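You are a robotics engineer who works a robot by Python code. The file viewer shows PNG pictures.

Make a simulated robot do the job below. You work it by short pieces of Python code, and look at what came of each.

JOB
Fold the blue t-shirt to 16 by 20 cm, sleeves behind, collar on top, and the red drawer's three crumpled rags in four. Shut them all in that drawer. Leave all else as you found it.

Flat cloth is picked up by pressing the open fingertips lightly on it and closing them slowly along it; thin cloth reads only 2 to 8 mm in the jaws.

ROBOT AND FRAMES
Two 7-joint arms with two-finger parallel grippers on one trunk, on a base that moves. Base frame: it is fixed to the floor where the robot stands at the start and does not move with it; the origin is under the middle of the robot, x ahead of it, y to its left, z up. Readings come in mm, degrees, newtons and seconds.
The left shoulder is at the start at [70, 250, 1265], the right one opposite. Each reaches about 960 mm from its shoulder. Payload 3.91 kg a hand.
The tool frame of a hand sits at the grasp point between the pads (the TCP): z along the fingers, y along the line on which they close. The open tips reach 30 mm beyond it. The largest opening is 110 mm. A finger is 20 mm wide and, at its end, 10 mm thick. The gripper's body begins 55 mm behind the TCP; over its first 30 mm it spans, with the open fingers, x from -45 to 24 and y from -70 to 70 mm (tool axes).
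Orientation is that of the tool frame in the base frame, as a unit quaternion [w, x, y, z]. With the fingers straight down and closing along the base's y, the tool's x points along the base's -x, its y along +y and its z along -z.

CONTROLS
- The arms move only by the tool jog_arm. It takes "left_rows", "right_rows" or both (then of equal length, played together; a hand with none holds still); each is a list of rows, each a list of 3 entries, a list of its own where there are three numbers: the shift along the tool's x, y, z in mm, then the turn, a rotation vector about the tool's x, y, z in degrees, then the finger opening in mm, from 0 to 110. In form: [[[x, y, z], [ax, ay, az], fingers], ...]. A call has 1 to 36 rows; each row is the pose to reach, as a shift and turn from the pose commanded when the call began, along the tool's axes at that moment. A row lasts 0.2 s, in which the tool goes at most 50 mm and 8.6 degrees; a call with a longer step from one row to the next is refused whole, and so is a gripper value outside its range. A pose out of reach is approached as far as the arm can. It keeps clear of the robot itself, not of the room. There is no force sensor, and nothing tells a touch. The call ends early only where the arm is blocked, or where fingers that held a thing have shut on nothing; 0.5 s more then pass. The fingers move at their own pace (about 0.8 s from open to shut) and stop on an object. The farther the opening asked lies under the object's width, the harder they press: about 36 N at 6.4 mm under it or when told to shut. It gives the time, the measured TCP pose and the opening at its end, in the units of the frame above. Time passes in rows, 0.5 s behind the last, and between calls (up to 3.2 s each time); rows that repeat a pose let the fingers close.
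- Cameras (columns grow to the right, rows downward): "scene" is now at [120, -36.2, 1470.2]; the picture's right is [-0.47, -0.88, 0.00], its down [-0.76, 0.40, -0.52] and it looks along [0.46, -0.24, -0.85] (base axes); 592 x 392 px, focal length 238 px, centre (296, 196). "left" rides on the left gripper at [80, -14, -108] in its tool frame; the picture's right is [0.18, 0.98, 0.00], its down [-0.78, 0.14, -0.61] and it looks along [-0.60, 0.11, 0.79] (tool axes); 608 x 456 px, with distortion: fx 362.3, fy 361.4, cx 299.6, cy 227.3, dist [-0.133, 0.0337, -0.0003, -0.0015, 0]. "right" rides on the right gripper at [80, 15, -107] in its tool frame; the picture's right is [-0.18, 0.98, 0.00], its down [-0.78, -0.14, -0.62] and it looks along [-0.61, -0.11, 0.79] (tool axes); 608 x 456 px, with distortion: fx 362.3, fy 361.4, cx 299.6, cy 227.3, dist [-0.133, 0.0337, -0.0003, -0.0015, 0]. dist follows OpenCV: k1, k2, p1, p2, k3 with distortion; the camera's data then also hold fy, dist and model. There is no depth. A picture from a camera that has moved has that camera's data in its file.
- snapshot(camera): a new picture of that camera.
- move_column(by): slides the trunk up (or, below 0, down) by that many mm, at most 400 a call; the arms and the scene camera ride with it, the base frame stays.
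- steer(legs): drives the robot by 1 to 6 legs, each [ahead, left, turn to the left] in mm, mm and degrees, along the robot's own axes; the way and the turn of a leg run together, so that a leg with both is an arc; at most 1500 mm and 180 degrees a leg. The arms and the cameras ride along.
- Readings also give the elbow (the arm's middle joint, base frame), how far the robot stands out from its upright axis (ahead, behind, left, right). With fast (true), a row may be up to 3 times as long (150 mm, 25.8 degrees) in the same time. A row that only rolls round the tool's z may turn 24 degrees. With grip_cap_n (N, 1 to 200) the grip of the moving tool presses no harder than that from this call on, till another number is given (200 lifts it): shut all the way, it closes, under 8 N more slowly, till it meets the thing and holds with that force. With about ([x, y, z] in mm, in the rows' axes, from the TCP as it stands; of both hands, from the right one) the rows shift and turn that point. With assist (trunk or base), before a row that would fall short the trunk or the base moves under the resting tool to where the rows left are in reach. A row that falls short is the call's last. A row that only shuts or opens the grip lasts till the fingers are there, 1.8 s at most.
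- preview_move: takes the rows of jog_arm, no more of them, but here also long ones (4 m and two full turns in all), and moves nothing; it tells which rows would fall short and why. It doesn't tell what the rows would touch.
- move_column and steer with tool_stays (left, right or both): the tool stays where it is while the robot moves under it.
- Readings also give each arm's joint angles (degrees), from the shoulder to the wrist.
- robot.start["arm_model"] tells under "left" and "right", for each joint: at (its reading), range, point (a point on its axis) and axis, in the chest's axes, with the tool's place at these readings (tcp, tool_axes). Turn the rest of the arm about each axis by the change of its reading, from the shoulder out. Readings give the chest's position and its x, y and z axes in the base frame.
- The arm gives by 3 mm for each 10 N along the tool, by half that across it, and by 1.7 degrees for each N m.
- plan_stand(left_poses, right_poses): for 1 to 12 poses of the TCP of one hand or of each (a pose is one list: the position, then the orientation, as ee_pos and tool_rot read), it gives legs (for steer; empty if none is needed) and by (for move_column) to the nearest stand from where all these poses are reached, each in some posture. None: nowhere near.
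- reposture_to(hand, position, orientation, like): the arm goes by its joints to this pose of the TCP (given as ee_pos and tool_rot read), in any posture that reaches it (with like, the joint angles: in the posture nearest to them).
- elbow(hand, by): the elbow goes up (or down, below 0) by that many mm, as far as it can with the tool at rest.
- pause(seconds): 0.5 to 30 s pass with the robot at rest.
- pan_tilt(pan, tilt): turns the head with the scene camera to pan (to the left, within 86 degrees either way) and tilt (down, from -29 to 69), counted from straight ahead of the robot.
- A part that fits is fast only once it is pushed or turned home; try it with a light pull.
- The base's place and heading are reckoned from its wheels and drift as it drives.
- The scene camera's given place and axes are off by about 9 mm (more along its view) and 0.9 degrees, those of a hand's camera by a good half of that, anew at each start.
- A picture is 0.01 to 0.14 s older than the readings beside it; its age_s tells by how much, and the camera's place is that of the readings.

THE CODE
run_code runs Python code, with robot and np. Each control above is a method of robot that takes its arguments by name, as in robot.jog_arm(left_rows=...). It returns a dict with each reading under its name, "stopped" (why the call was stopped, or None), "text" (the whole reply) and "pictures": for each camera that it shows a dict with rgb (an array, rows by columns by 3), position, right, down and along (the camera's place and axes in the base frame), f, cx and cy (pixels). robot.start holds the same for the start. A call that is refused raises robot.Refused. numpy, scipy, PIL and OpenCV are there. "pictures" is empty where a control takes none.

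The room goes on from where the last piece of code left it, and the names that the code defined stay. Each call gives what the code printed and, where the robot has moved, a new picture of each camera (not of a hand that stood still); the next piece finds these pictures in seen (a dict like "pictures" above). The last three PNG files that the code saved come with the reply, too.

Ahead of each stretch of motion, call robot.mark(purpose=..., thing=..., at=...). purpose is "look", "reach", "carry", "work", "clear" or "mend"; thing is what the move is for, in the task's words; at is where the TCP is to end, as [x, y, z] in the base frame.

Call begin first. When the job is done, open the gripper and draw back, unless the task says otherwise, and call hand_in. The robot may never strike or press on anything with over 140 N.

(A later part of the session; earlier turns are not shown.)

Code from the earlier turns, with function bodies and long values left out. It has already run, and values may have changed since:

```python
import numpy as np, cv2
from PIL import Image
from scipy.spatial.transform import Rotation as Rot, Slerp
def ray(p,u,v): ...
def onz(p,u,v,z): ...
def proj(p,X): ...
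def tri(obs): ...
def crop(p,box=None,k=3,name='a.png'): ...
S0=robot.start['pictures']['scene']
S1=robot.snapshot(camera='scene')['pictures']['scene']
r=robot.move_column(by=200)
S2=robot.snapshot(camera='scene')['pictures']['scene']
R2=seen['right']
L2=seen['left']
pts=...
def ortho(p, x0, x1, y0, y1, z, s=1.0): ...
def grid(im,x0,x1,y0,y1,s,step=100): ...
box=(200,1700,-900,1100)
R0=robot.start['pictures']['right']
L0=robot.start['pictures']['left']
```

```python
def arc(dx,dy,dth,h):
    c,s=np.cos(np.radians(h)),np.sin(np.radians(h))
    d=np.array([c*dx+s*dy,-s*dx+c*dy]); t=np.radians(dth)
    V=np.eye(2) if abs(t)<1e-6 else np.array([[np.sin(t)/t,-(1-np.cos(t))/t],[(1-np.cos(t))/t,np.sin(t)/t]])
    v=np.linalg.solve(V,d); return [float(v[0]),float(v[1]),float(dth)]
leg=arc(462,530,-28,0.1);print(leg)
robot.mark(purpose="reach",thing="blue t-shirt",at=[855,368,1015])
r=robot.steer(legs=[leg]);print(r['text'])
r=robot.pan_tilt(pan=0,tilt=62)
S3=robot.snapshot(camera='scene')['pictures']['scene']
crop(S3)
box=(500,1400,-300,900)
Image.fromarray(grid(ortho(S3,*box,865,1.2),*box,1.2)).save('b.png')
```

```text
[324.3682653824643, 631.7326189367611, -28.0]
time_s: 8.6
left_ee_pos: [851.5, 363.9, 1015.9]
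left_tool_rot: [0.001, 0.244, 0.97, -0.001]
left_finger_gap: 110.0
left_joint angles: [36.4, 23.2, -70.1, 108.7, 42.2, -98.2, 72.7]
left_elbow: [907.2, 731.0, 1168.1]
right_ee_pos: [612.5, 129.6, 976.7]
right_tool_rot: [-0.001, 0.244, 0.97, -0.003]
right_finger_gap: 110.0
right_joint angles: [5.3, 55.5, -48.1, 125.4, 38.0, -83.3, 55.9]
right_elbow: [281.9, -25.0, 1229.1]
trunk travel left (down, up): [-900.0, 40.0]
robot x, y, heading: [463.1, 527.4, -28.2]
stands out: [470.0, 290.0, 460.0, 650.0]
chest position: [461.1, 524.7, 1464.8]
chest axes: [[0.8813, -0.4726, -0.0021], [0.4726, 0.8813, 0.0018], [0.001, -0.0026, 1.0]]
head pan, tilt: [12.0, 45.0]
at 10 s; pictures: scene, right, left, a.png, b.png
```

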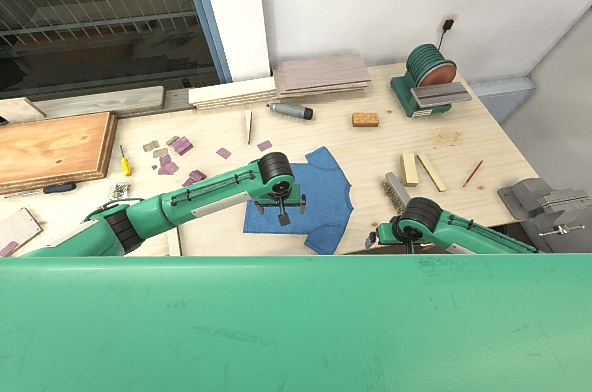

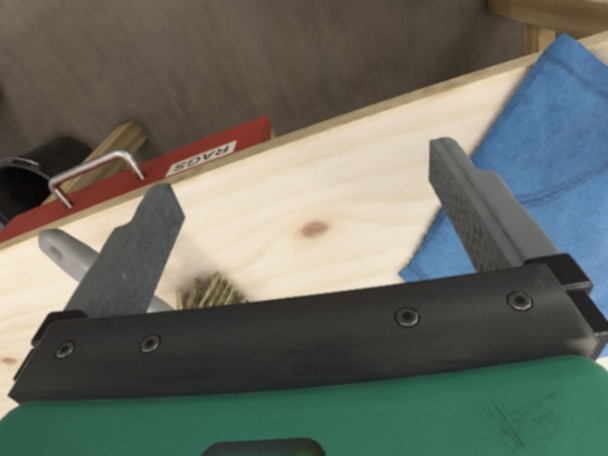

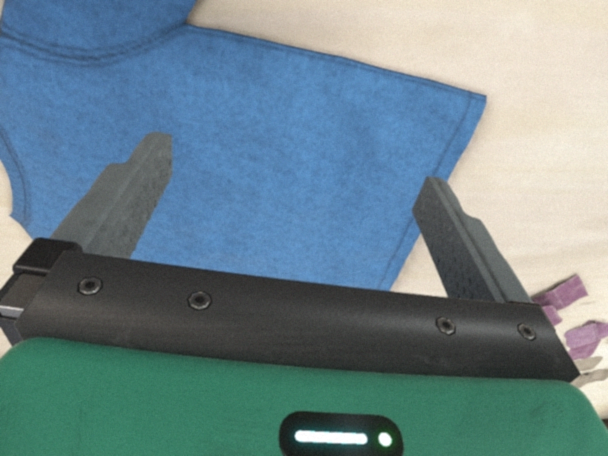

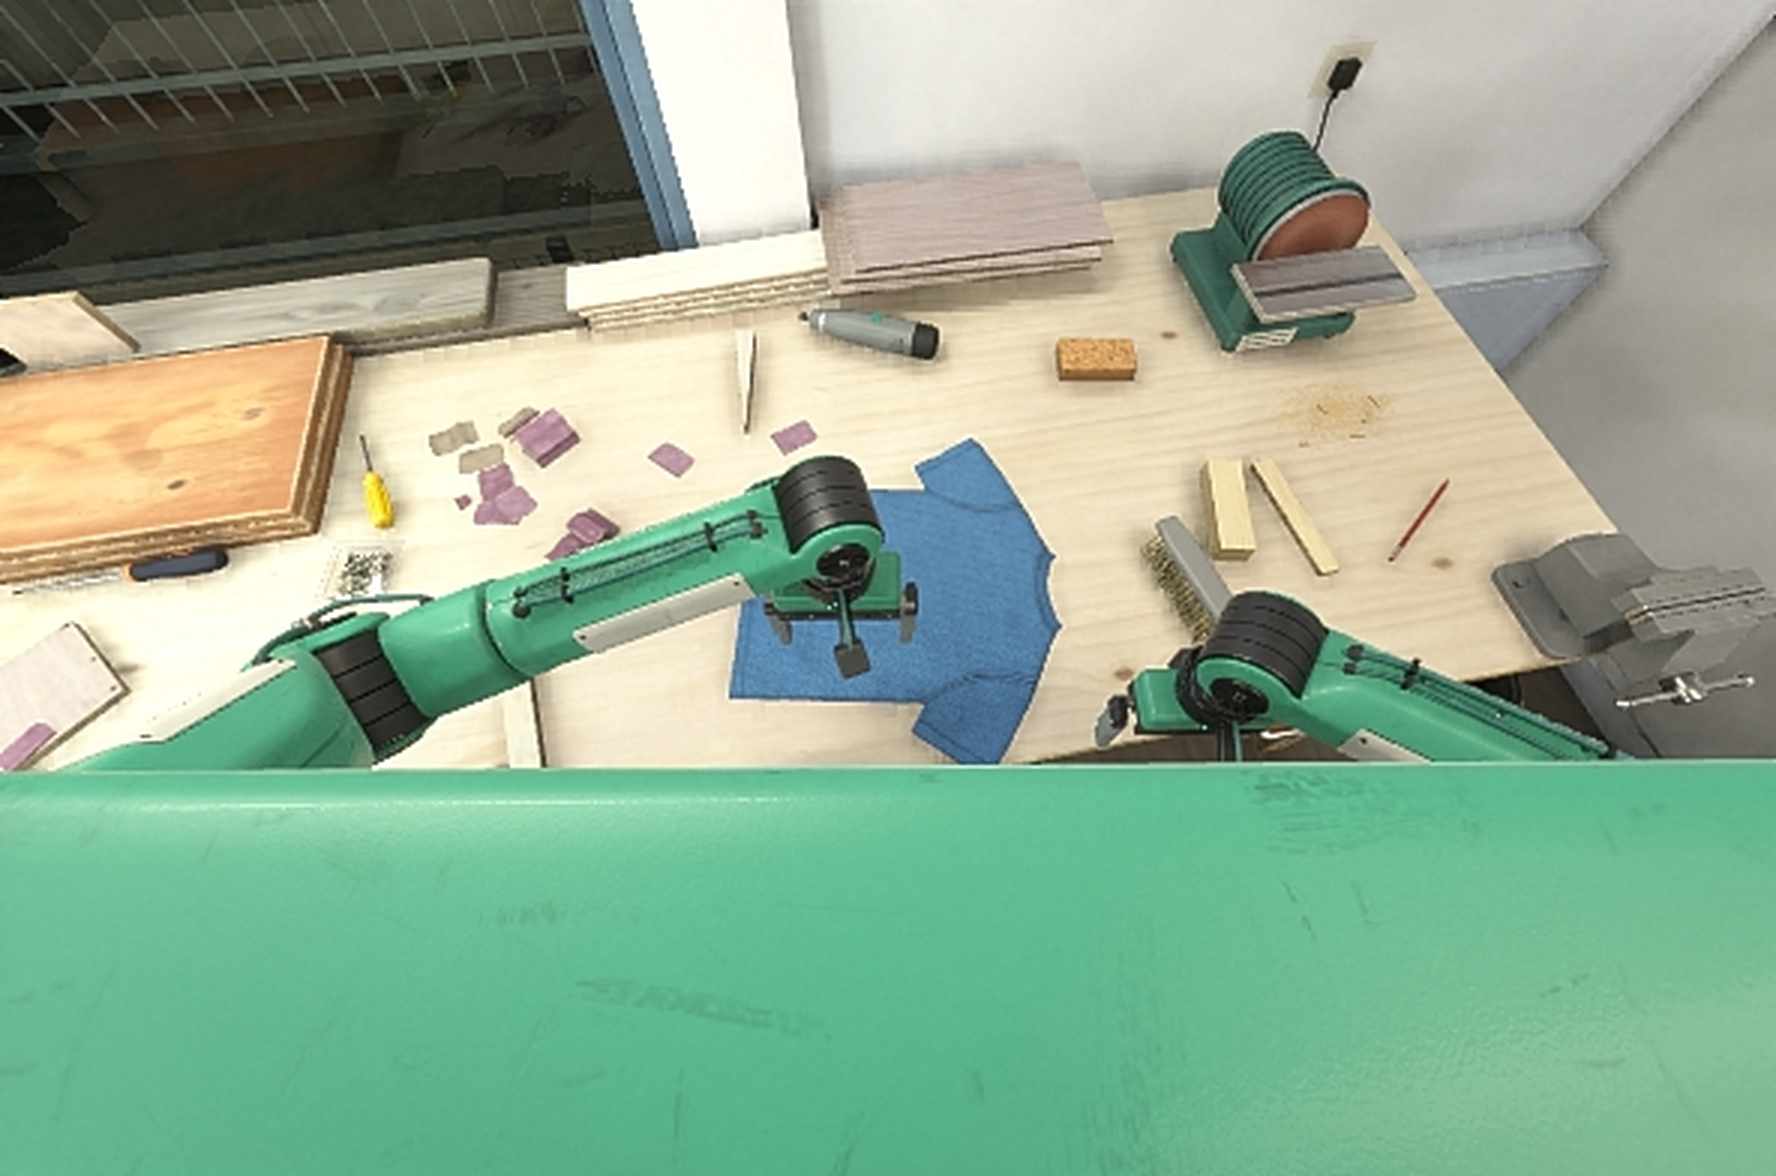

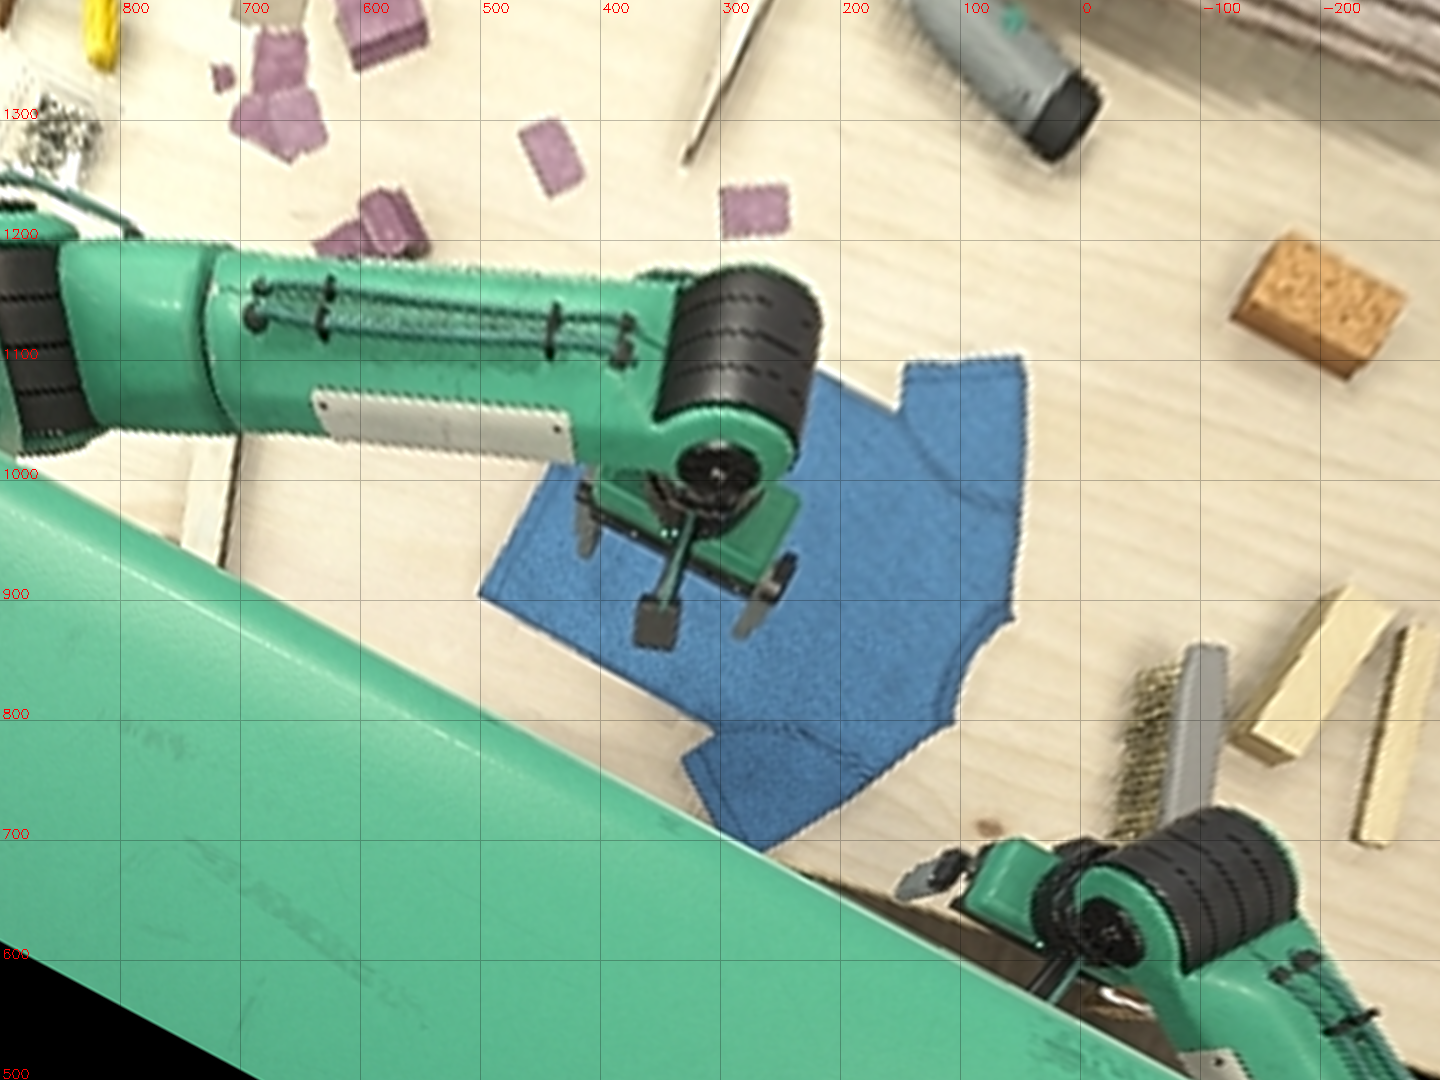

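```python
WO=np.array([463.1,527.4,0.]); WH=-28.2
def RW(): return Rot.from_euler('z',WH,degrees=True)
def toW(p): return RW().inv().apply(np.array(p,float)-WO)
def toB(p): return RW().apply(np.array(p,float))+WO
def picW(p):
    q=dict(p); q['position']=toW(p['position'])
    for k in('right','down','along'): q[k]=RW().inv().apply(np.array(p[k],float))
    return q
def snap(c): return picW(robot.snapshot(camera=c)['pictures'][c])
def qR(q): return Rot.from_quat([q[1],q[2],q[3],q[0]])
def meas(r,h): return toW(r[h+'_ee_pos']), RW().inv()*qR(r[h+'_tool_rot'])
def omap(p,box,z,s,name='a.png',step=50,marks=()):
    im=grid(ortho(p,*box,z,s),*box,s,step)
    for m in marks:
        cv2.circle(im,(int(round((box[3]-m[1])*s)),int(round((box[1]-m[0])*s))),4,(255,0,0),1)
    if name: Image.fromarray(im).save(name)
    return im
last=r
L3=snap('left');R3=snap('right');S3w=picW(S3)
print(meas(r,'left')[0],meas(r,'right')[0])
print('neck near',tri([(L3,9.5,215.5),(R3,398,274)]),tri([(L3,9.5,215.5),(R3,398,274),(S3w,1062/3,626/3)]))
print('hem near',tri([(L3,487,95),(S3w,729/3,698/3)]))
print('knot',tri([(R3,314,229),(S3w,1124/3,673/3)]))
box=(250,900,-400,350)
omap(L3,box,860,1.5,'a.png');omap(R3,box,860,1.5,'b.png');omap(S3w,box,860,1.5,'c.png')
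```

```text
[ 420.3   40.4 1015.6] [ 320.4 -279.   976.9]
neck near (array([ 554.5, -214.3,  835.9]), [34.2, 34.2]) (array([ 525.4, -213.6,  849.8]), [47.8, 24.3, 25.4])
hem near (array([400.4, 186.8, 848.9]), [4.8, 4.8])
knot (array([ 441.1, -291.6,  831.4]), [3.5, 3.5])
at 10 s; pictures: a.png, b.png, c.png
```

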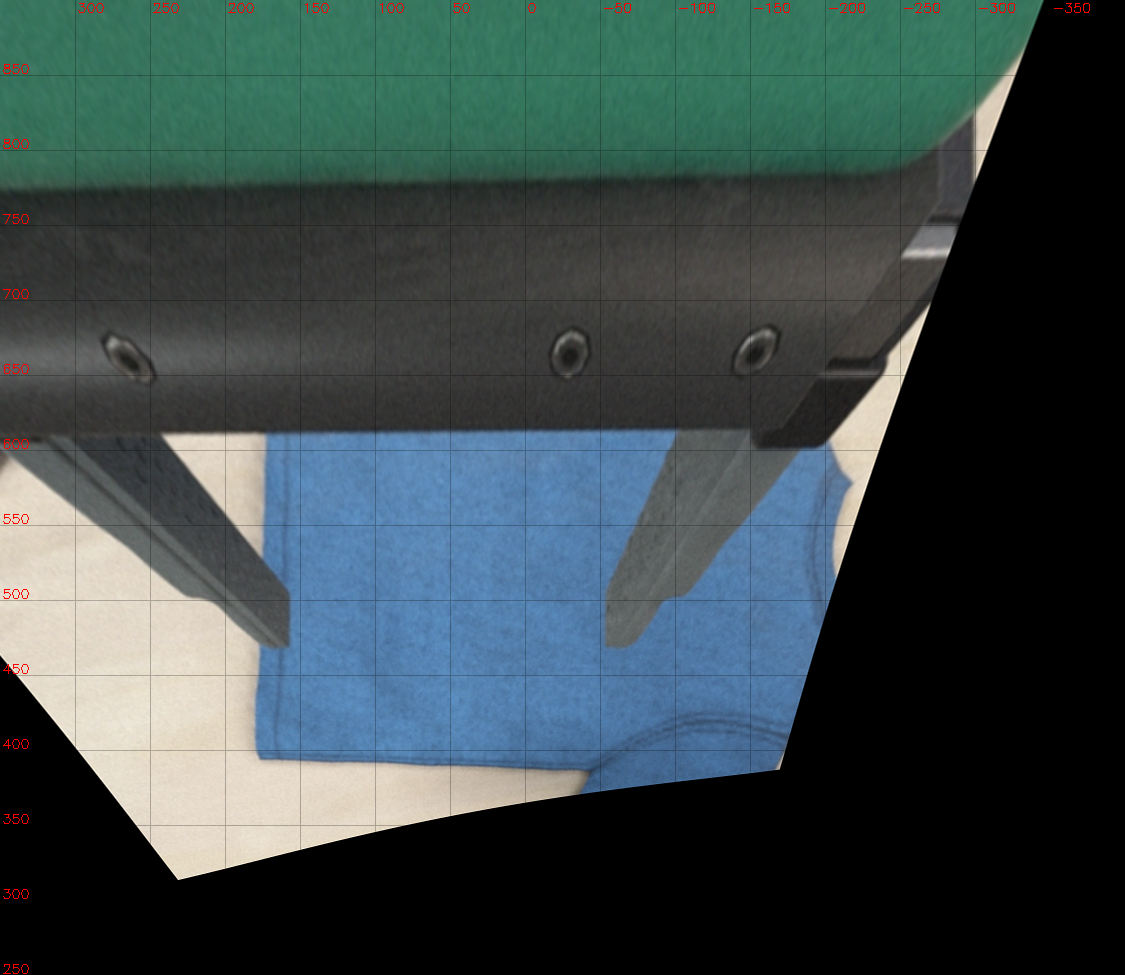

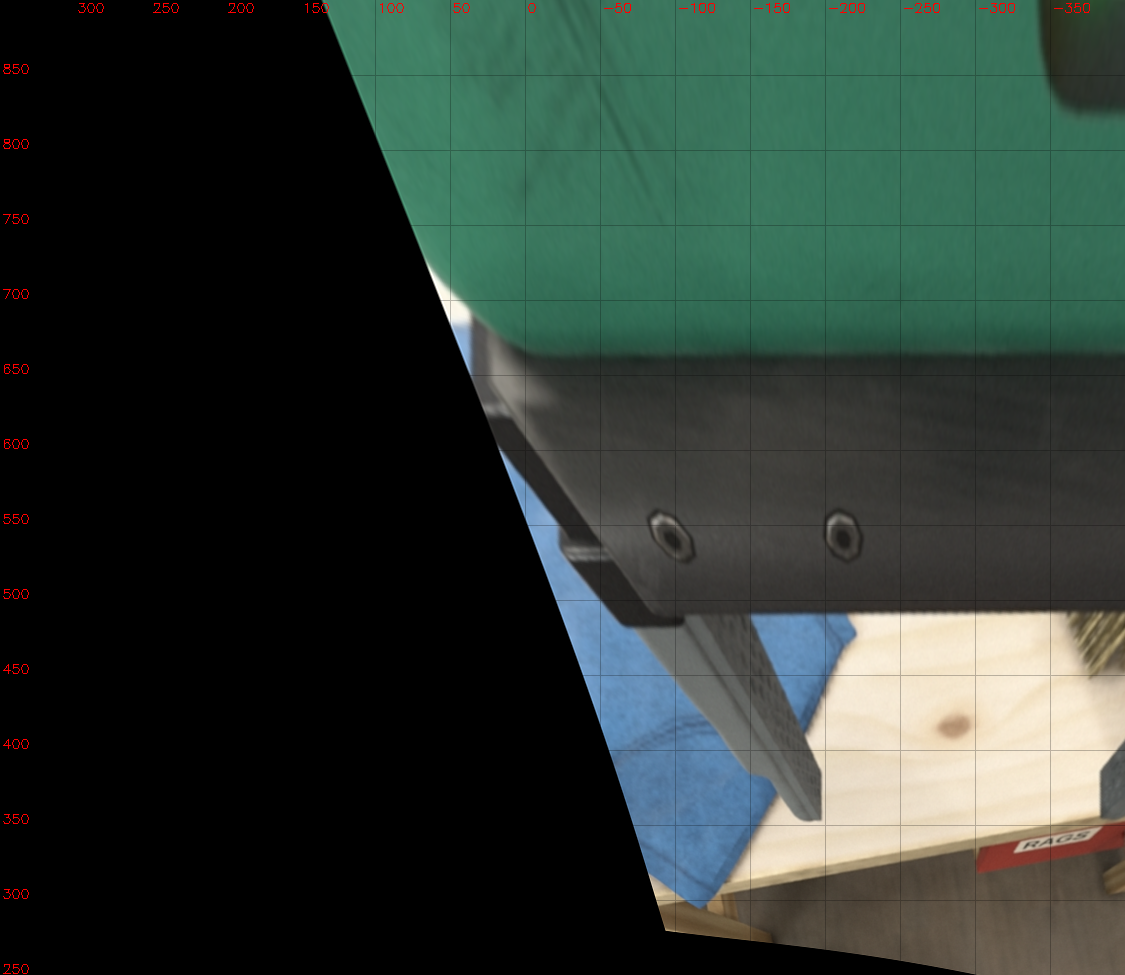

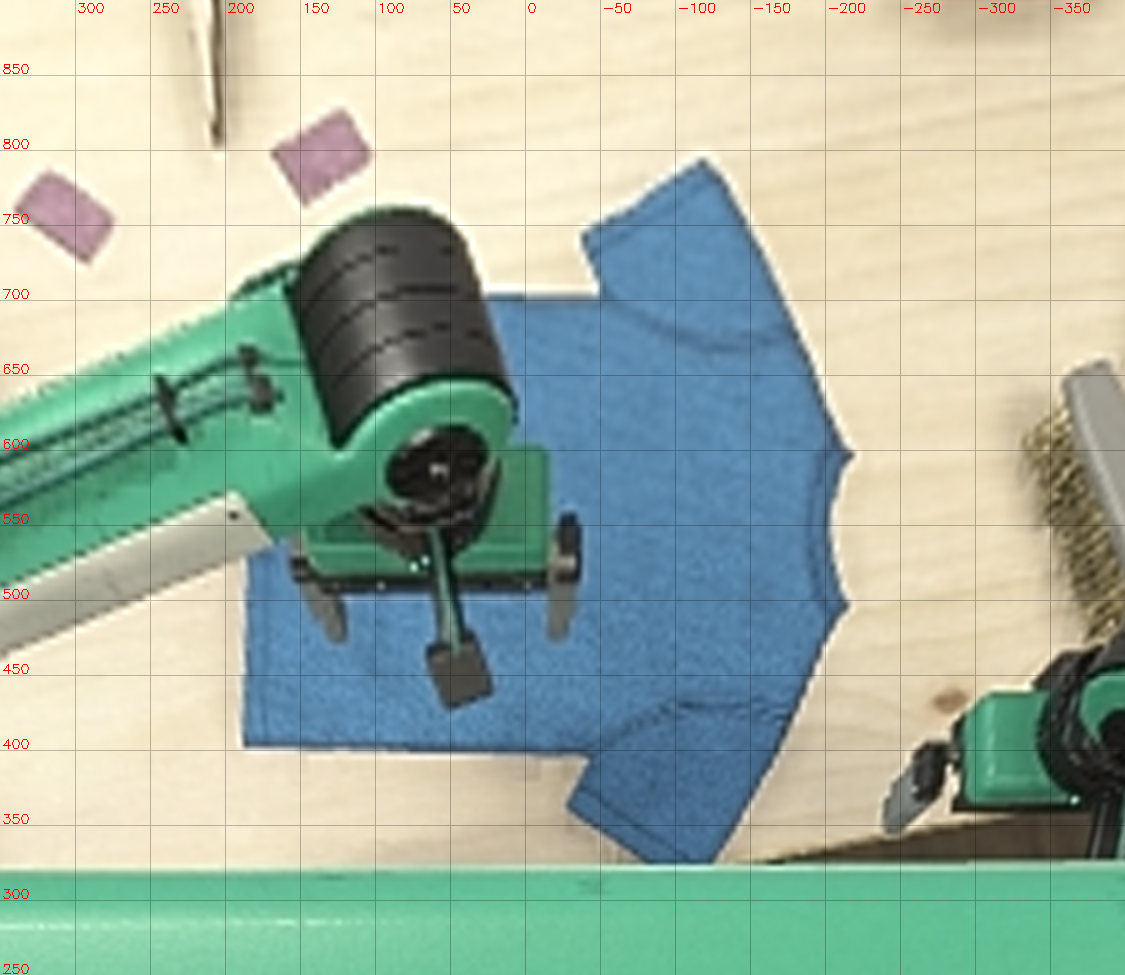

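```python
def tips(r,h):
    p,R=meas(r,h); g=r[h+'_finger_gap']/2
    return np.array([p+R.apply([x,y,30]) for y in(-g,g) for x in(-10,10)])
def zoom(p,c,w,k,marks=()):
    x0,y0=int(c[0]-w),int(c[1]-w)
    im=np.array(Image.fromarray(p['rgb']).crop((x0,y0,x0+2*w,y0+2*w)).resize((2*w*k,2*w*k),Image.BICUBIC))
    for m in marks: cv2.circle(im,(int((m[0]-x0)*k),int((m[1]-y0)*k)),3,(255,0,0),-1)
    cv2.putText(im,f'{x0},{y0} x{k}',(2,12),0,.45,(255,0,0),1)
    return im
rows=[]
for h,p in(('left',L3),('right',R3)):
    uv=proj(p,tips(r,h));print(h,uv)
    rows.append(np.hstack([zoom(p,uv[:2].mean(0),40,8,uv),zoom(p,uv[2:].mean(0),40,8,uv)]))
Image.fromarray(np.vstack(rows)).save('a.png')
uv=np.vstack([proj(S3w,tips(r,'left')),proj(S3w,tips(r,'right'))]);print(uv)
Image.fromarray(np.hstack([zoom(S3w,uv[:4].mean(0),40,10,uv),zoom(S3w,uv[6:].mean(0),40,10,uv)])).save('b.png')
```

```text
left [[173.9 182.1]
 [172.9 141.1]
 [409.7 217.5]
 [425.4 182. ]]
right [[190.8 217.6]
 [175.1 182.2]
 [425.7 182.5]
 [426.7 141.8]]
[[300.2 210.4]
 [300.2 216.3]
 [265.1 210.4]
 [264.7 216.3]
 [404.1 245.2]
 [405.5 251.6]
 [368.3 245.2]
 [369.3 251.7]]
at 10 s; pictures: a.png, b.png
```

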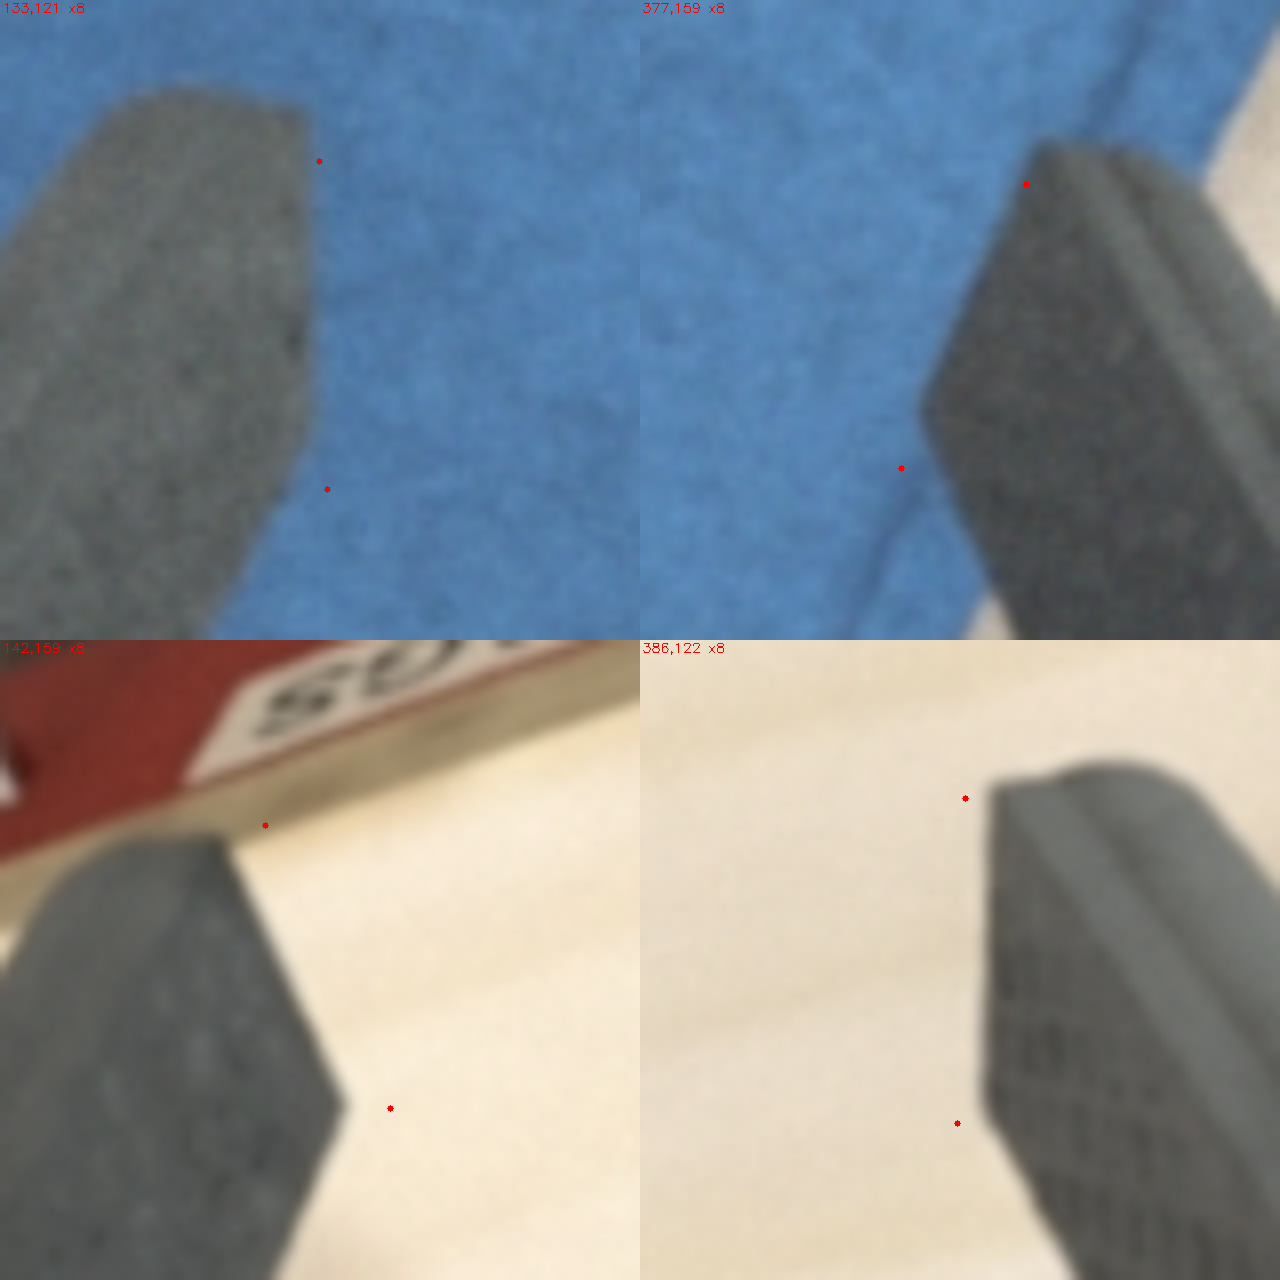

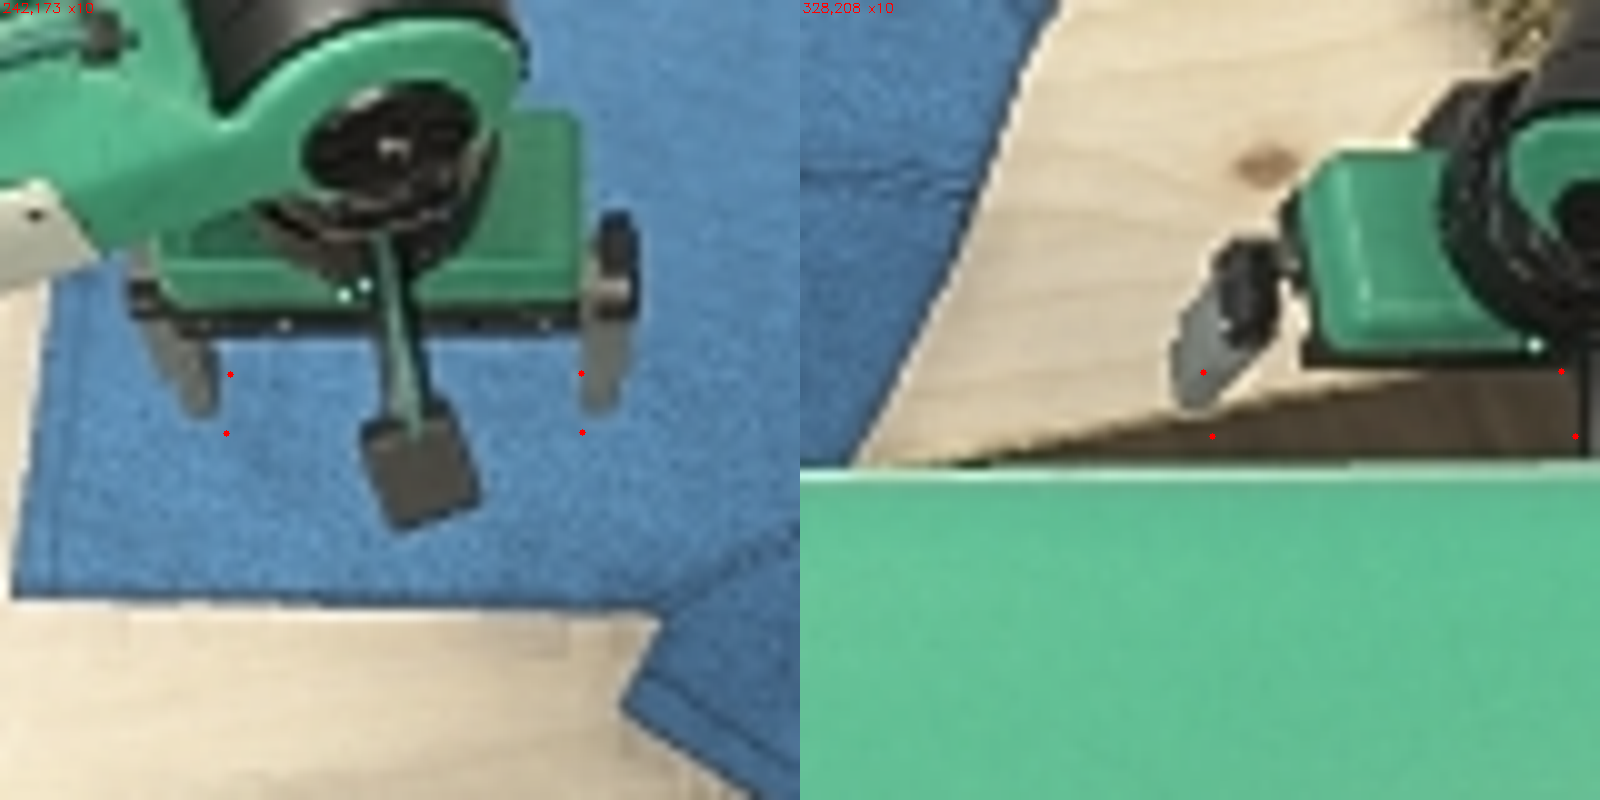

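```python
H=('left','right')
cmd={}; LOG=[]
def sync(r,hs=H):
    for h in hs:
        p,R=meas(r,h); g=cmd[h][2] if h in cmd else r[h+'_finger_gap']
        cmd[h]=(p,R,g)
def ori(yaw,lean=0,toward=0):
    """yaw: direction of tool x (camera side) in W; lean: tool body leans by that much toward direction 'toward'"""
    a=np.radians(yaw); x=np.array([np.cos(a),np.sin(a),0]); z=np.array([0,0,-1.]); y=np.cross(z,x)
    R=Rot.from_matrix(np.c_[x,y,z]); t=np.radians(toward)
    return Rot.from_rotvec(np.radians(lean)*np.array([-np.sin(t),np.cos(t),0]))*R
def tipP(t,R,g): # pose from the point between the fingertips
    return (np.array(t,float)-R.apply([0,0,30.]),R,g)
def tipof(P): return P[0]+P[1].apply([0,0,30.])
def rel(h,poses):
    p0,R0,_=cmd[h]
    return [[[float(x) for x in R0.inv().apply(p-p0)],[float(x) for x in np.degrees((R0.inv()*R).as_rotvec())],float(np.clip(g,0,110))] for p,R,g in poses]
def ease(n):
    t=np.arange(1,n+1)/n; return 0.5*t+0.5*(3*t*t-2*t**3)
def bez(P,t):
    P=[np.array(p,float) for p in P]
    while len(P)>1: P=[(1-t)*a+t*b for a,b in zip(P[:-1],P[1:])]
    return P[0]
def path(A,B,via=(),n=None,v=42,w=7.5,gt=(0,1)):
    """eased Bezier of the fingertip point from pose A to pose B"""
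    C=[tipof(A),*via,tipof(B)]
    ts=np.linspace(0,1,200); pts=np.array([bez(C,t) for t in ts]); s=np.r_[0,np.cumsum(np.linalg.norm(np.diff(pts,axis=0),axis=1))]
    dR=(A[1].inv()*B[1]).as_rotvec()
    if n is None: n=max(1,int(np.ceil(1.25*max(s[-1]/v,np.degrees(np.linalg.norm(dR))/w))))
    out=[]
    for e in ease(n):
        t=np.interp(e*s[-1],s,ts) if s[-1]>1e-6 else e
        f=np.clip((e-gt[0])/(gt[1]-gt[0]),0,1)
        out.append(tipP(bez(C,t),A[1]*Rot.from_rotvec(dR*e),A[2]+(B[2]-A[2])*f))
    return out
def both(AL,BL,AR,BR,vl=(),vr=(),**k):
    n=k.pop('n',None) or max(len(path(AL,BL,vl,**k)),len(path(AR,BR,vr,**k)))
    return path(AL,BL,vl,n=n,**k),path(AR,BR,vr,n=n,**k)
def status(r):
    for h in H:
        p,R=meas(r,h); t=p+R.apply([0,0,30.])
        print(h,'tip',t,'meas-cmd',p-cmd[h][0],'rot err %.1f'%np.degrees((cmd[h][1].inv()*R).magnitude()),'gap',r[h+'_finger_gap'],'J',r[h+'_joint angles'])
    print('t',r['time_s'],'stopped',r['stopped'],'chest z',r['chest position'][2])
def pad(l,rr):
    if l and rr:
        n=max(len(l),len(rr)); l=l+[l[-1]]*(n-len(l)); rr=rr+[rr[-1]]*(n-len(rr))
    return l,rr
def go(l=None,rr=None,quiet=False,**k):
    global last
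    l,rr=pad(l,rr); N=len(l or rr)
    for i in range(0,N,36):
        a={}
        if l: a['left_rows']=rel('left',l[i:i+36])
        if rr: a['right_rows']=rel('right',rr[i:i+36])
        r=robot.jog_arm(**a,**k); last=r
        if l: cmd['left']=l[i:i+36][-1]
        if rr: cmd['right']=rr[i:i+36][-1]
        if r['stopped']: print('STOPPED',r['text']); break
    if not quiet: status(r)
    return r
def prev(l=None,rr=None):
    l,rr=pad(l,rr); a={}
    if l: a['left_rows']=rel('left',l)
    if rr: a['right_rows']=rel('right',rr)
    return robot.preview_move(**a)['text']
def mark(purpose,thing,P): robot.mark(purpose=purpose,thing=thing,at=[float(x) for x in toB(P[0])])
OL=ori(90);OR=ori(-90)
PL=tipP([420,160,915],OL,40);PR=tipP([350,-80,915],OR,40)
mark('reach','blue t-shirt, near side and sleeve',PL)
r=robot.move_column(by=-130,tool_stays='both'); sync(r); status(r)
r=robot.pan_tilt(pan=0,tilt=46); sync(r)
l,rr=both(cmd['left'],PL,cmd['right'],PR)
print(len(l),prev(l,rr))
```

```text
left tip [419.8  40.3 986.9] meas-cmd [0. 0. 0.] rot err 0.0 gap 110.0 J [43.9, 21.0, -62.5, 119.0, 53.3, -113.7, 79.1]
right tip [ 320.2 -279.4  947.5] meas-cmd [0. 0. 0.] rot err 0.0 gap 110.0 J [12.7, 60.8, -40.4, 140.0, 52.3, -97.0, 61.5]
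t 12.2 stopped None chest z 1335.6
16 every row is in reach
at 13 s; pictures: scene
```

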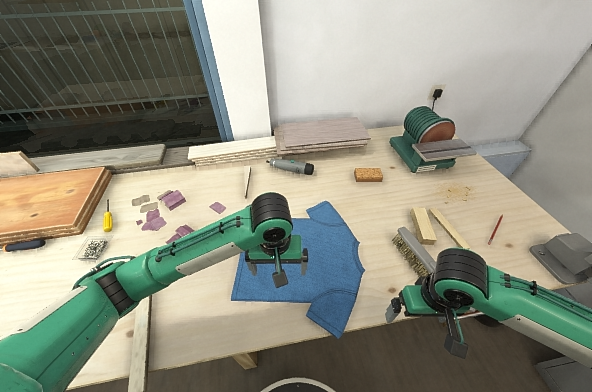

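```python
S4=snap('scene'); r4=r
r=go(l,rr)
L5=snap('left');R5=snap('right');S5=snap('scene'); r5=r
box=(250,850,-300,300)
omap(L5,box,860,1.5,'a.png');omap(R5,box,860,1.5,'b.png');omap(S4,box,860,1.5,'c.png')
```

```text
left tip [418.8 160.5 915.6] meas-cmd [-1.2  0.6  0.6] rot err 0.2 gap 40.0 J [59.0, 44.6, -88.3, 121.6, 60.5, -84.5, -12.0]
right tip [348.7 -79.1 915.1] meas-cmd [-1.3  1.1  0.1] rot err 0.4 gap 39.3 J [39.4, 30.7, -74.3, 126.5, 47.2, -103.5, -5.4]
t 17.8 stopped None chest z 1335.0
at 18 s; pictures: scene, right, left, a.png, b.png, c.png
```

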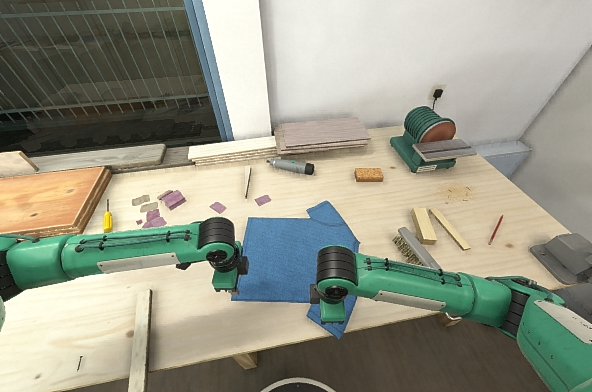

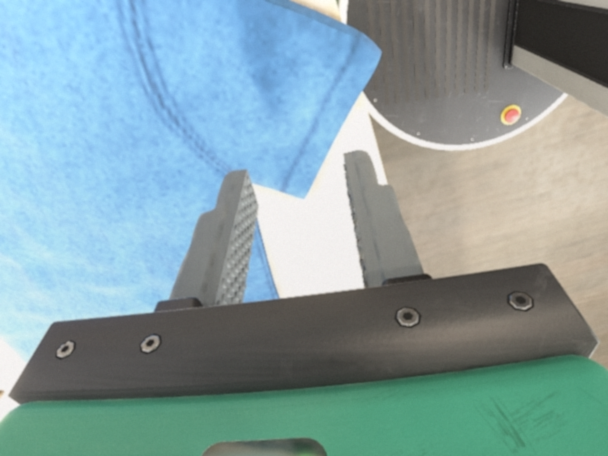

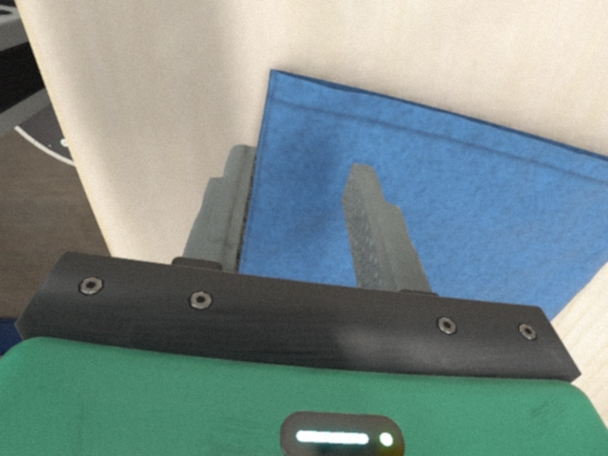

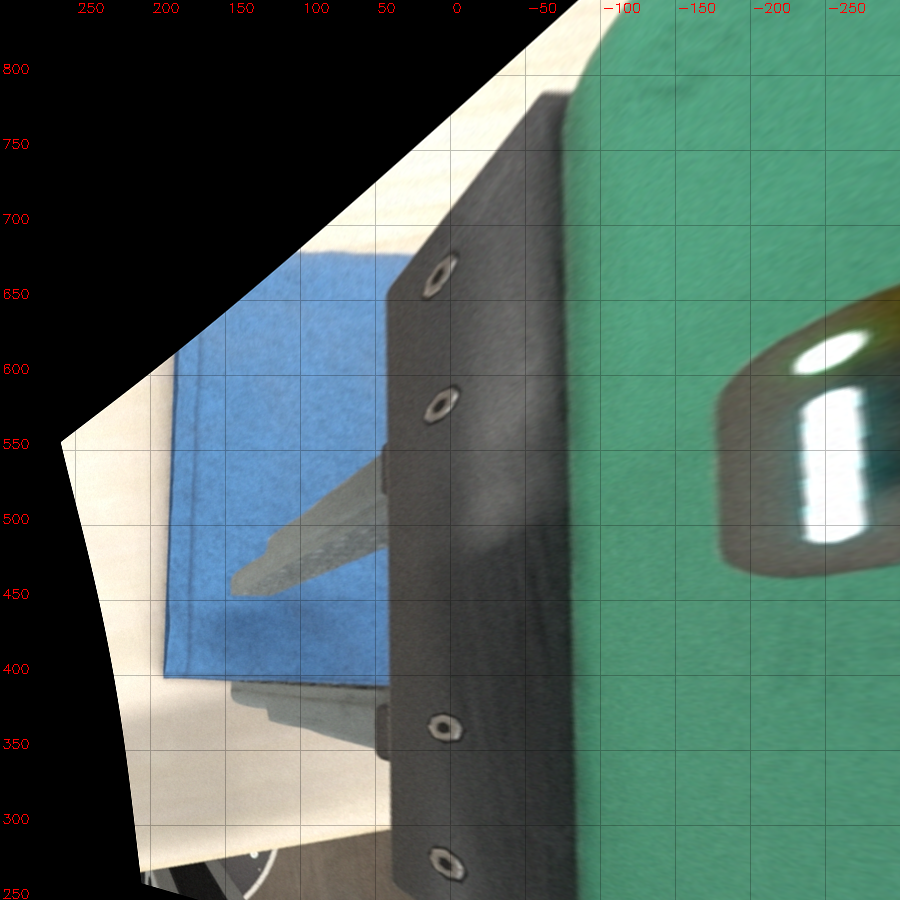

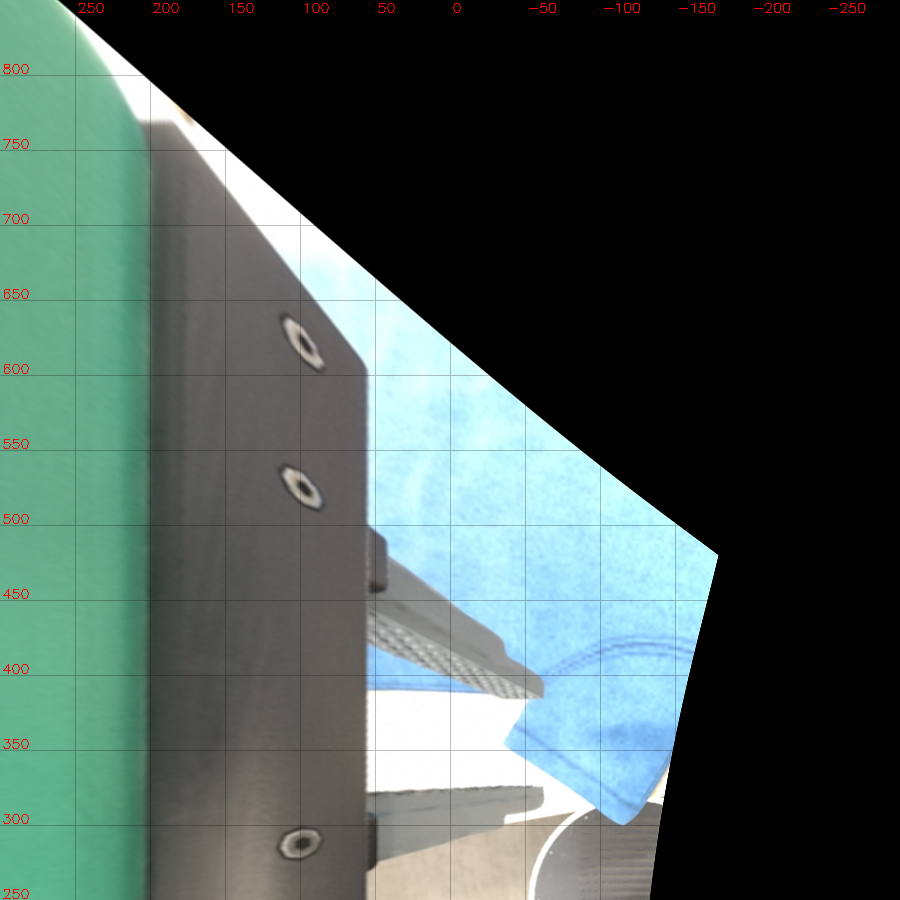

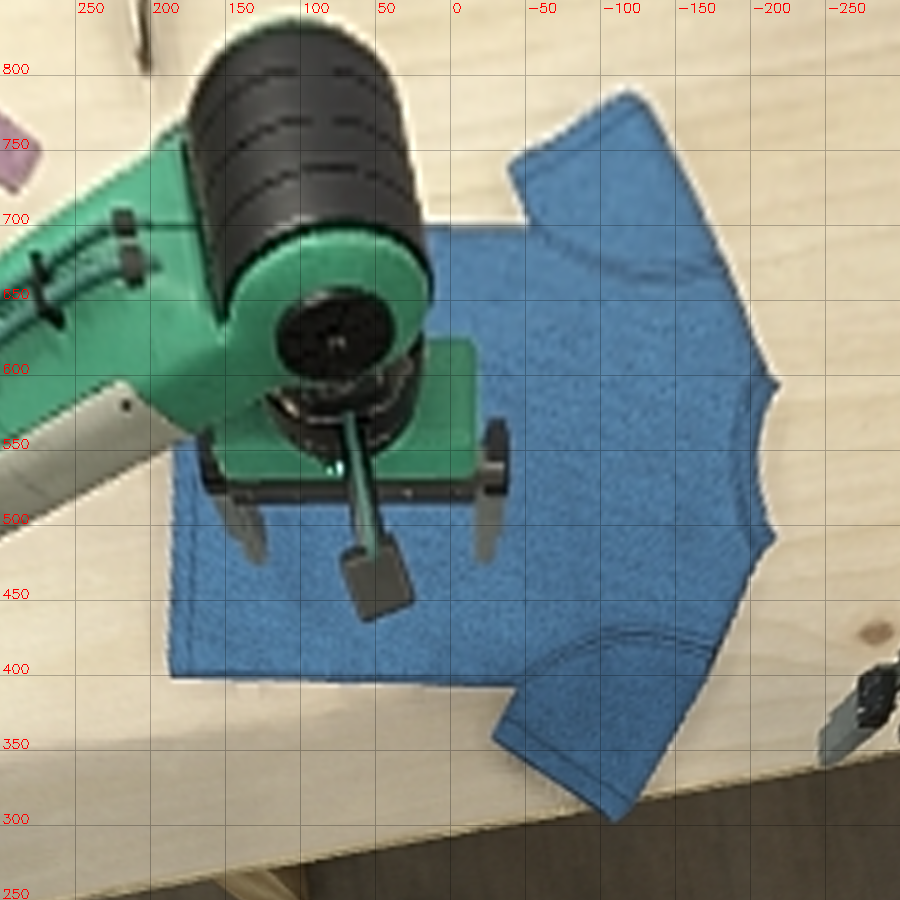

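```python
from scipy.optimize import least_squares
def o2p(p,u,v,z=860): return proj(p,[u,v,z])[0]
def corr(p,c):
    q=dict(p); M=np.c_[p['right'],p['down'],p['along']]
    U,_,Vt=np.linalg.svd(M); M=U@Vt
    q['position']=np.array(p['position'])+M@c[:3]
    M2=M@Rot.from_rotvec(np.radians(c[3:])).as_matrix()
    q['right'],q['down'],q['along']=M2.T; return q
F={'hemN':[('left',L3,(487,95)),('left',L5,(271.5,69.5)),('scene',S3w,(729/3,698/3)),('scene',S4,o2p(S4,398.5,186.5))],
'pitN':[('left',L3,(186,23)),('scene',S3w,(920/3,703/3)),('scene',S4,o2p(S4,392,-44))],
'slvNi':[('right',R5,(305,198)),('scene',S3w,(912/3,732/3)),('scene',S4,o2p(S4,358,-28.5))],
'slvNo*':[('right',R3,(564,33)),('right',R5,(382,53)),('scene',S4,o2p(S4,301,-111))],
'neckN':[('right',R3,(398,274)),('scene',S3w,(1062/3,626/3)),('scene',S4,o2p(S4,492,-216))],
'neckF':[('left',L3,(9.5,215.5)),('scene',S3w,(1056/3,556/3)),('scene',S4,o2p(S4,594,-219))],
'knot':[('right',R3,(314,229)),('scene',S3w,(1124/3,673/3)),('scene',S4,o2p(S4,428,-284))],
'slvFi':[('scene',S3w,(915/3,467/3)),('scene',S4,o2p(S4,741,-38.5))],
'pitF':[('scene',S3w,(924/3,489/3)),('scene',S4,o2p(S4,698,-52))],
'knot2':[('scene',picW(S1),(1360/3,739/3)),('scene',picW(S2),(1285/3,830/3)),('scene',picW(S0),(931/3,410/3))],
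'knot3':[('scene',picW(S1),(1246/3,456/3)),('scene',picW(S2),(1205/3,555/3)),('scene',picW(S0),(737/3,208/3))],
'hemL0':[('scene',picW(S1),(671/3,479/3)),('scene',picW(S2),(698/3,576/3)),('scene',picW(S0),(83/3,530/3))],
'hemR0':[('scene',picW(S1),(817/3,396/3)),('scene',picW(S2),(825/3,491/3)),('scene',picW(S0),(219/3,340/3))],
'h1*':[('scene',picW(S1),(1204/3,899/3)),('scene',picW(S2),(1160/3,959/3)),('scene',picW(S0),(898/3,603/3)),('right',picW(R2),(335,194)),('left',picW(L2),(58,87))],
'h2*':[('scene',picW(S1),(1212/3,868/3)),('scene',picW(S2),(1166/3,929/3)),('scene',picW(S0),(893/3,575/3)),('right',picW(R2),(328,219)),('left',picW(L2),(54,115))],
}
# fingertip corners
rr3={'left':(np.array([420.3,40.4,1015.6]),),}
Lt=tips(r4,'left');Rt=tips(r4,'right');L4=None
KN=[]
Lp,LR=meas(r5,'left');Rp,RR=meas(r5,'right')
for (x,y),uv in {(10,-55):(171.5,134.1),(-10,-55):(172.4,175),(-10,55):(412,210.3),(10,55):(427,176.3)}.items(): KN.append(('left',L5,Lp+LR.apply([x,y,30]),uv))
for (x,y),uv in {(-10,-55):(185.4,217.1),(10,-55):(170,183.1),(-10,55):(428.8,179.9),(10,55):(429.8,139.9)}.items(): KN.append(('right',R5,Rp+RR.apply([x,y,30]),uv))
names=list(F); CI={'scene':0,'left':1,'right':2}
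def res(x):
    C=x[:18].reshape(3,6); z=x[18]; X=x[19:].reshape(-1,3); o=[]
    for n,P in zip(names,X):
        for c,p,uv in F[n]:
            d=np.linalg.norm(P-p['position']); sg=np.hypot(0.6,2.0*p['f']/d) if c!='scene' else 0.6
            o+=list((proj(corr(p,C[CI[c]]),P)[0]-uv)/sg)
        if not n.endswith('*'): o.append((P[2]-z)/1.5)
    for c,p,P,uv in KN: o+=list((proj(corr(p,C[CI[c]]),P)[0]-uv)/1.0)
    o+=list(C[0]/[5,5,8,.6,.6,.6])+list(C[1]/[3,3,5,.4,.4,.4])+list(C[2]/[3,3,5,.4,.4,.4])
    return np.array(o)
x0=np.r_[np.zeros(18),860,np.ravel([tri([(p,*uv) for c,p,uv in F[n]])[0] for n in names])]
sol=least_squares(res,x0,loss='soft_l1')
np.set_printoptions(precision=2)
CAL=dict(zip(CI,sol.x[:18].reshape(3,6)));print(CAL,sol.x[18],np.sqrt(np.mean(sol.fun**2)))
cov=np.linalg.inv(sol.jac.T@sol.jac);print(np.sqrt(np.diag(cov))[:19])
np.set_printoptions(precision=1)
for n,P in zip(names,sol.x[19:].reshape(-1,3)):print(n,P)
```

```text
{'scene': array([ 4.35,  2.27,  5.5 , -0.34, -0.07,  0.59]), 'left': array([-1.5 ,  2.82,  1.91,  0.14,  0.28,  0.34]), 'right': array([-0.22, -0.54,  5.39, -0.13,  0.05,  0.02])} 850.865805971751 0.5813994625329038
[2.61 3.1  2.05 0.21 0.18 0.14 0.96 0.9  0.68 0.3  0.3  0.23 0.99 0.86 0.69 0.28 0.31 0.26 2.13]
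hemN [399.  185.7 850.7]
pitN [390.4 -43.5 850.9]
slvNi [355.8 -29.2 851.2]
slvNo* [ 299.6 -111.1  848.6]
neckN [ 488.7 -219.1  850.6]
neckF [ 588.3 -223.3  851. ]
knot [ 424.5 -286.1  850.5]
slvFi [736.8 -42.4 850.9]
pitF [696.5 -54.9 850.8]
knot2 [ 577.4 -711.1  850.9]
knot3 [ 991.8 -437.8  850.9]
hemL0 [409.  194.3 851. ]
hemR0 [708.9 190.8 851. ]
h1* [ 434.4 -670.   647.9]
h2* [ 477.9 -662.5  646.7]
at 18 s; pictures: none, as the robot has not moved
```

```python
def snap(c): return corr(picW(robot.snapshot(camera=c)['pictures'][c]),CAL[c])
ZT=850.
sync(r5)
OL=ori(88);OR=ori(-92)
GL=tipP([403+16,166,848],OL,32);GR=tipP([324+18,-92,848],OR,36)
mark('reach','blue t-shirt, near side and sleeve',GL)
AL=tipP(tipof(GL)+[0,0,10],OL,32);AR=tipP(tipof(GR)+[0,0,10],OR,36)
l,rr=both(cmd['left'],AL,cmd['right'],AR,n=4)
l2,r2=both(AL,GL,AR,GR,n=3)
r=go(l+l2,rr+r2)
```

```text
left tip [419.8 165.5 853.1] meas-cmd [ 0.7 -0.4  5.1] rot err 0.5 gap 30.9 J [54.8, 43.7, -92.0, 115.5, 54.8, -77.9, -15.6]
right tip [342.1 -92.  851.3] meas-cmd [ 0.1 -0.1  3.3] rot err 0.5 gap 36.2 J [34.6, 33.5, -77.4, 121.5, 41.0, -95.0, -8.0]
t 19.4 stopped None chest z 1335.9
at 19 s; pictures: scene, right, left
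```

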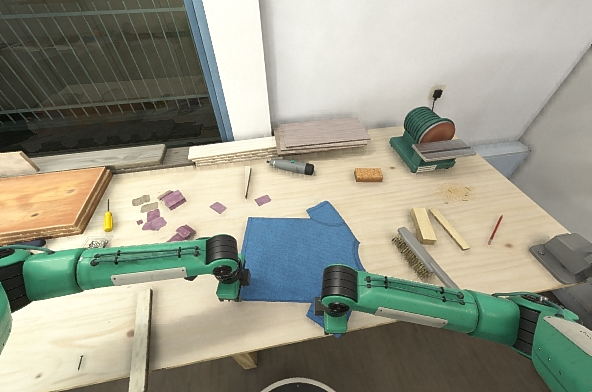

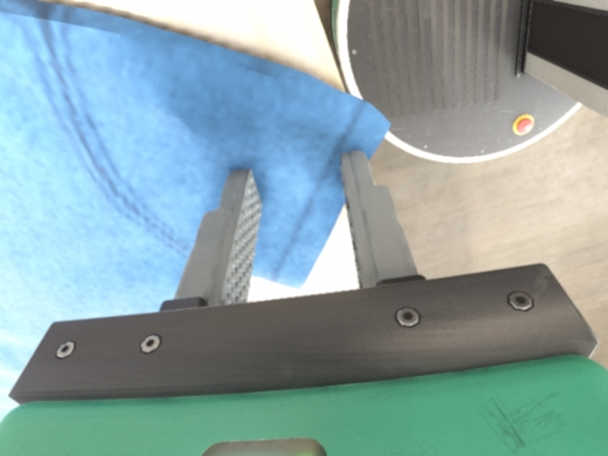

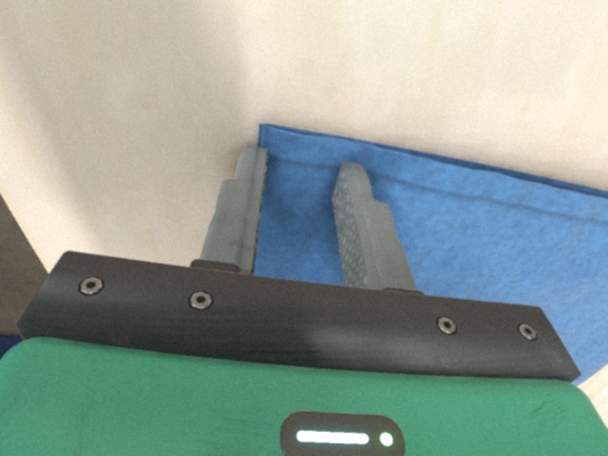

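```python
def pinch(P,inward,n=7,dz=0,keep=1.0):
    """close from P's gap to 0; the TCP moves along 'inward' so that the inner finger stays put"""
    t=tipof(P); g0=P[2]; out=[]
    for i in range(1,n+1):
        g=g0*(1-i/n); 
        out.append(tipP(t+np.r_[np.array(inward,float)*keep*(g0-max(g,3))/2,dz],P[1],g))
    return out+[out[-1]]
b=np.array([0.9994,-0.035])
mark('work','blue t-shirt, pinch the near side',GL)
l=pinch(cmd['left'],b,dz=2);rr=pinch(cmd['right'],b)
r=go(l,rr)
crop(snap('left'),(180,60,460,300),3,'a.png');crop(snap('right'),(160,60,440,300),3,'b.png')
```

```text
left tip [433.4 164.7 853.4] meas-cmd [-0.2 -0.7  3.4] rot err 0.3 gap 3.6 J [55.5, 42.9, -91.5, 113.5, 56.1, -77.9, -17.6]
right tip [358.  -92.5 851.3] meas-cmd [-0.3 -0.1  3.3] rot err 0.6 gap 4.2 J [35.6, 33.3, -76.3, 119.5, 42.7, -94.2, -9.8]
t 21.2 stopped None chest z 1335.4
at 21 s; pictures: scene, right, left, a.png, b.png
```

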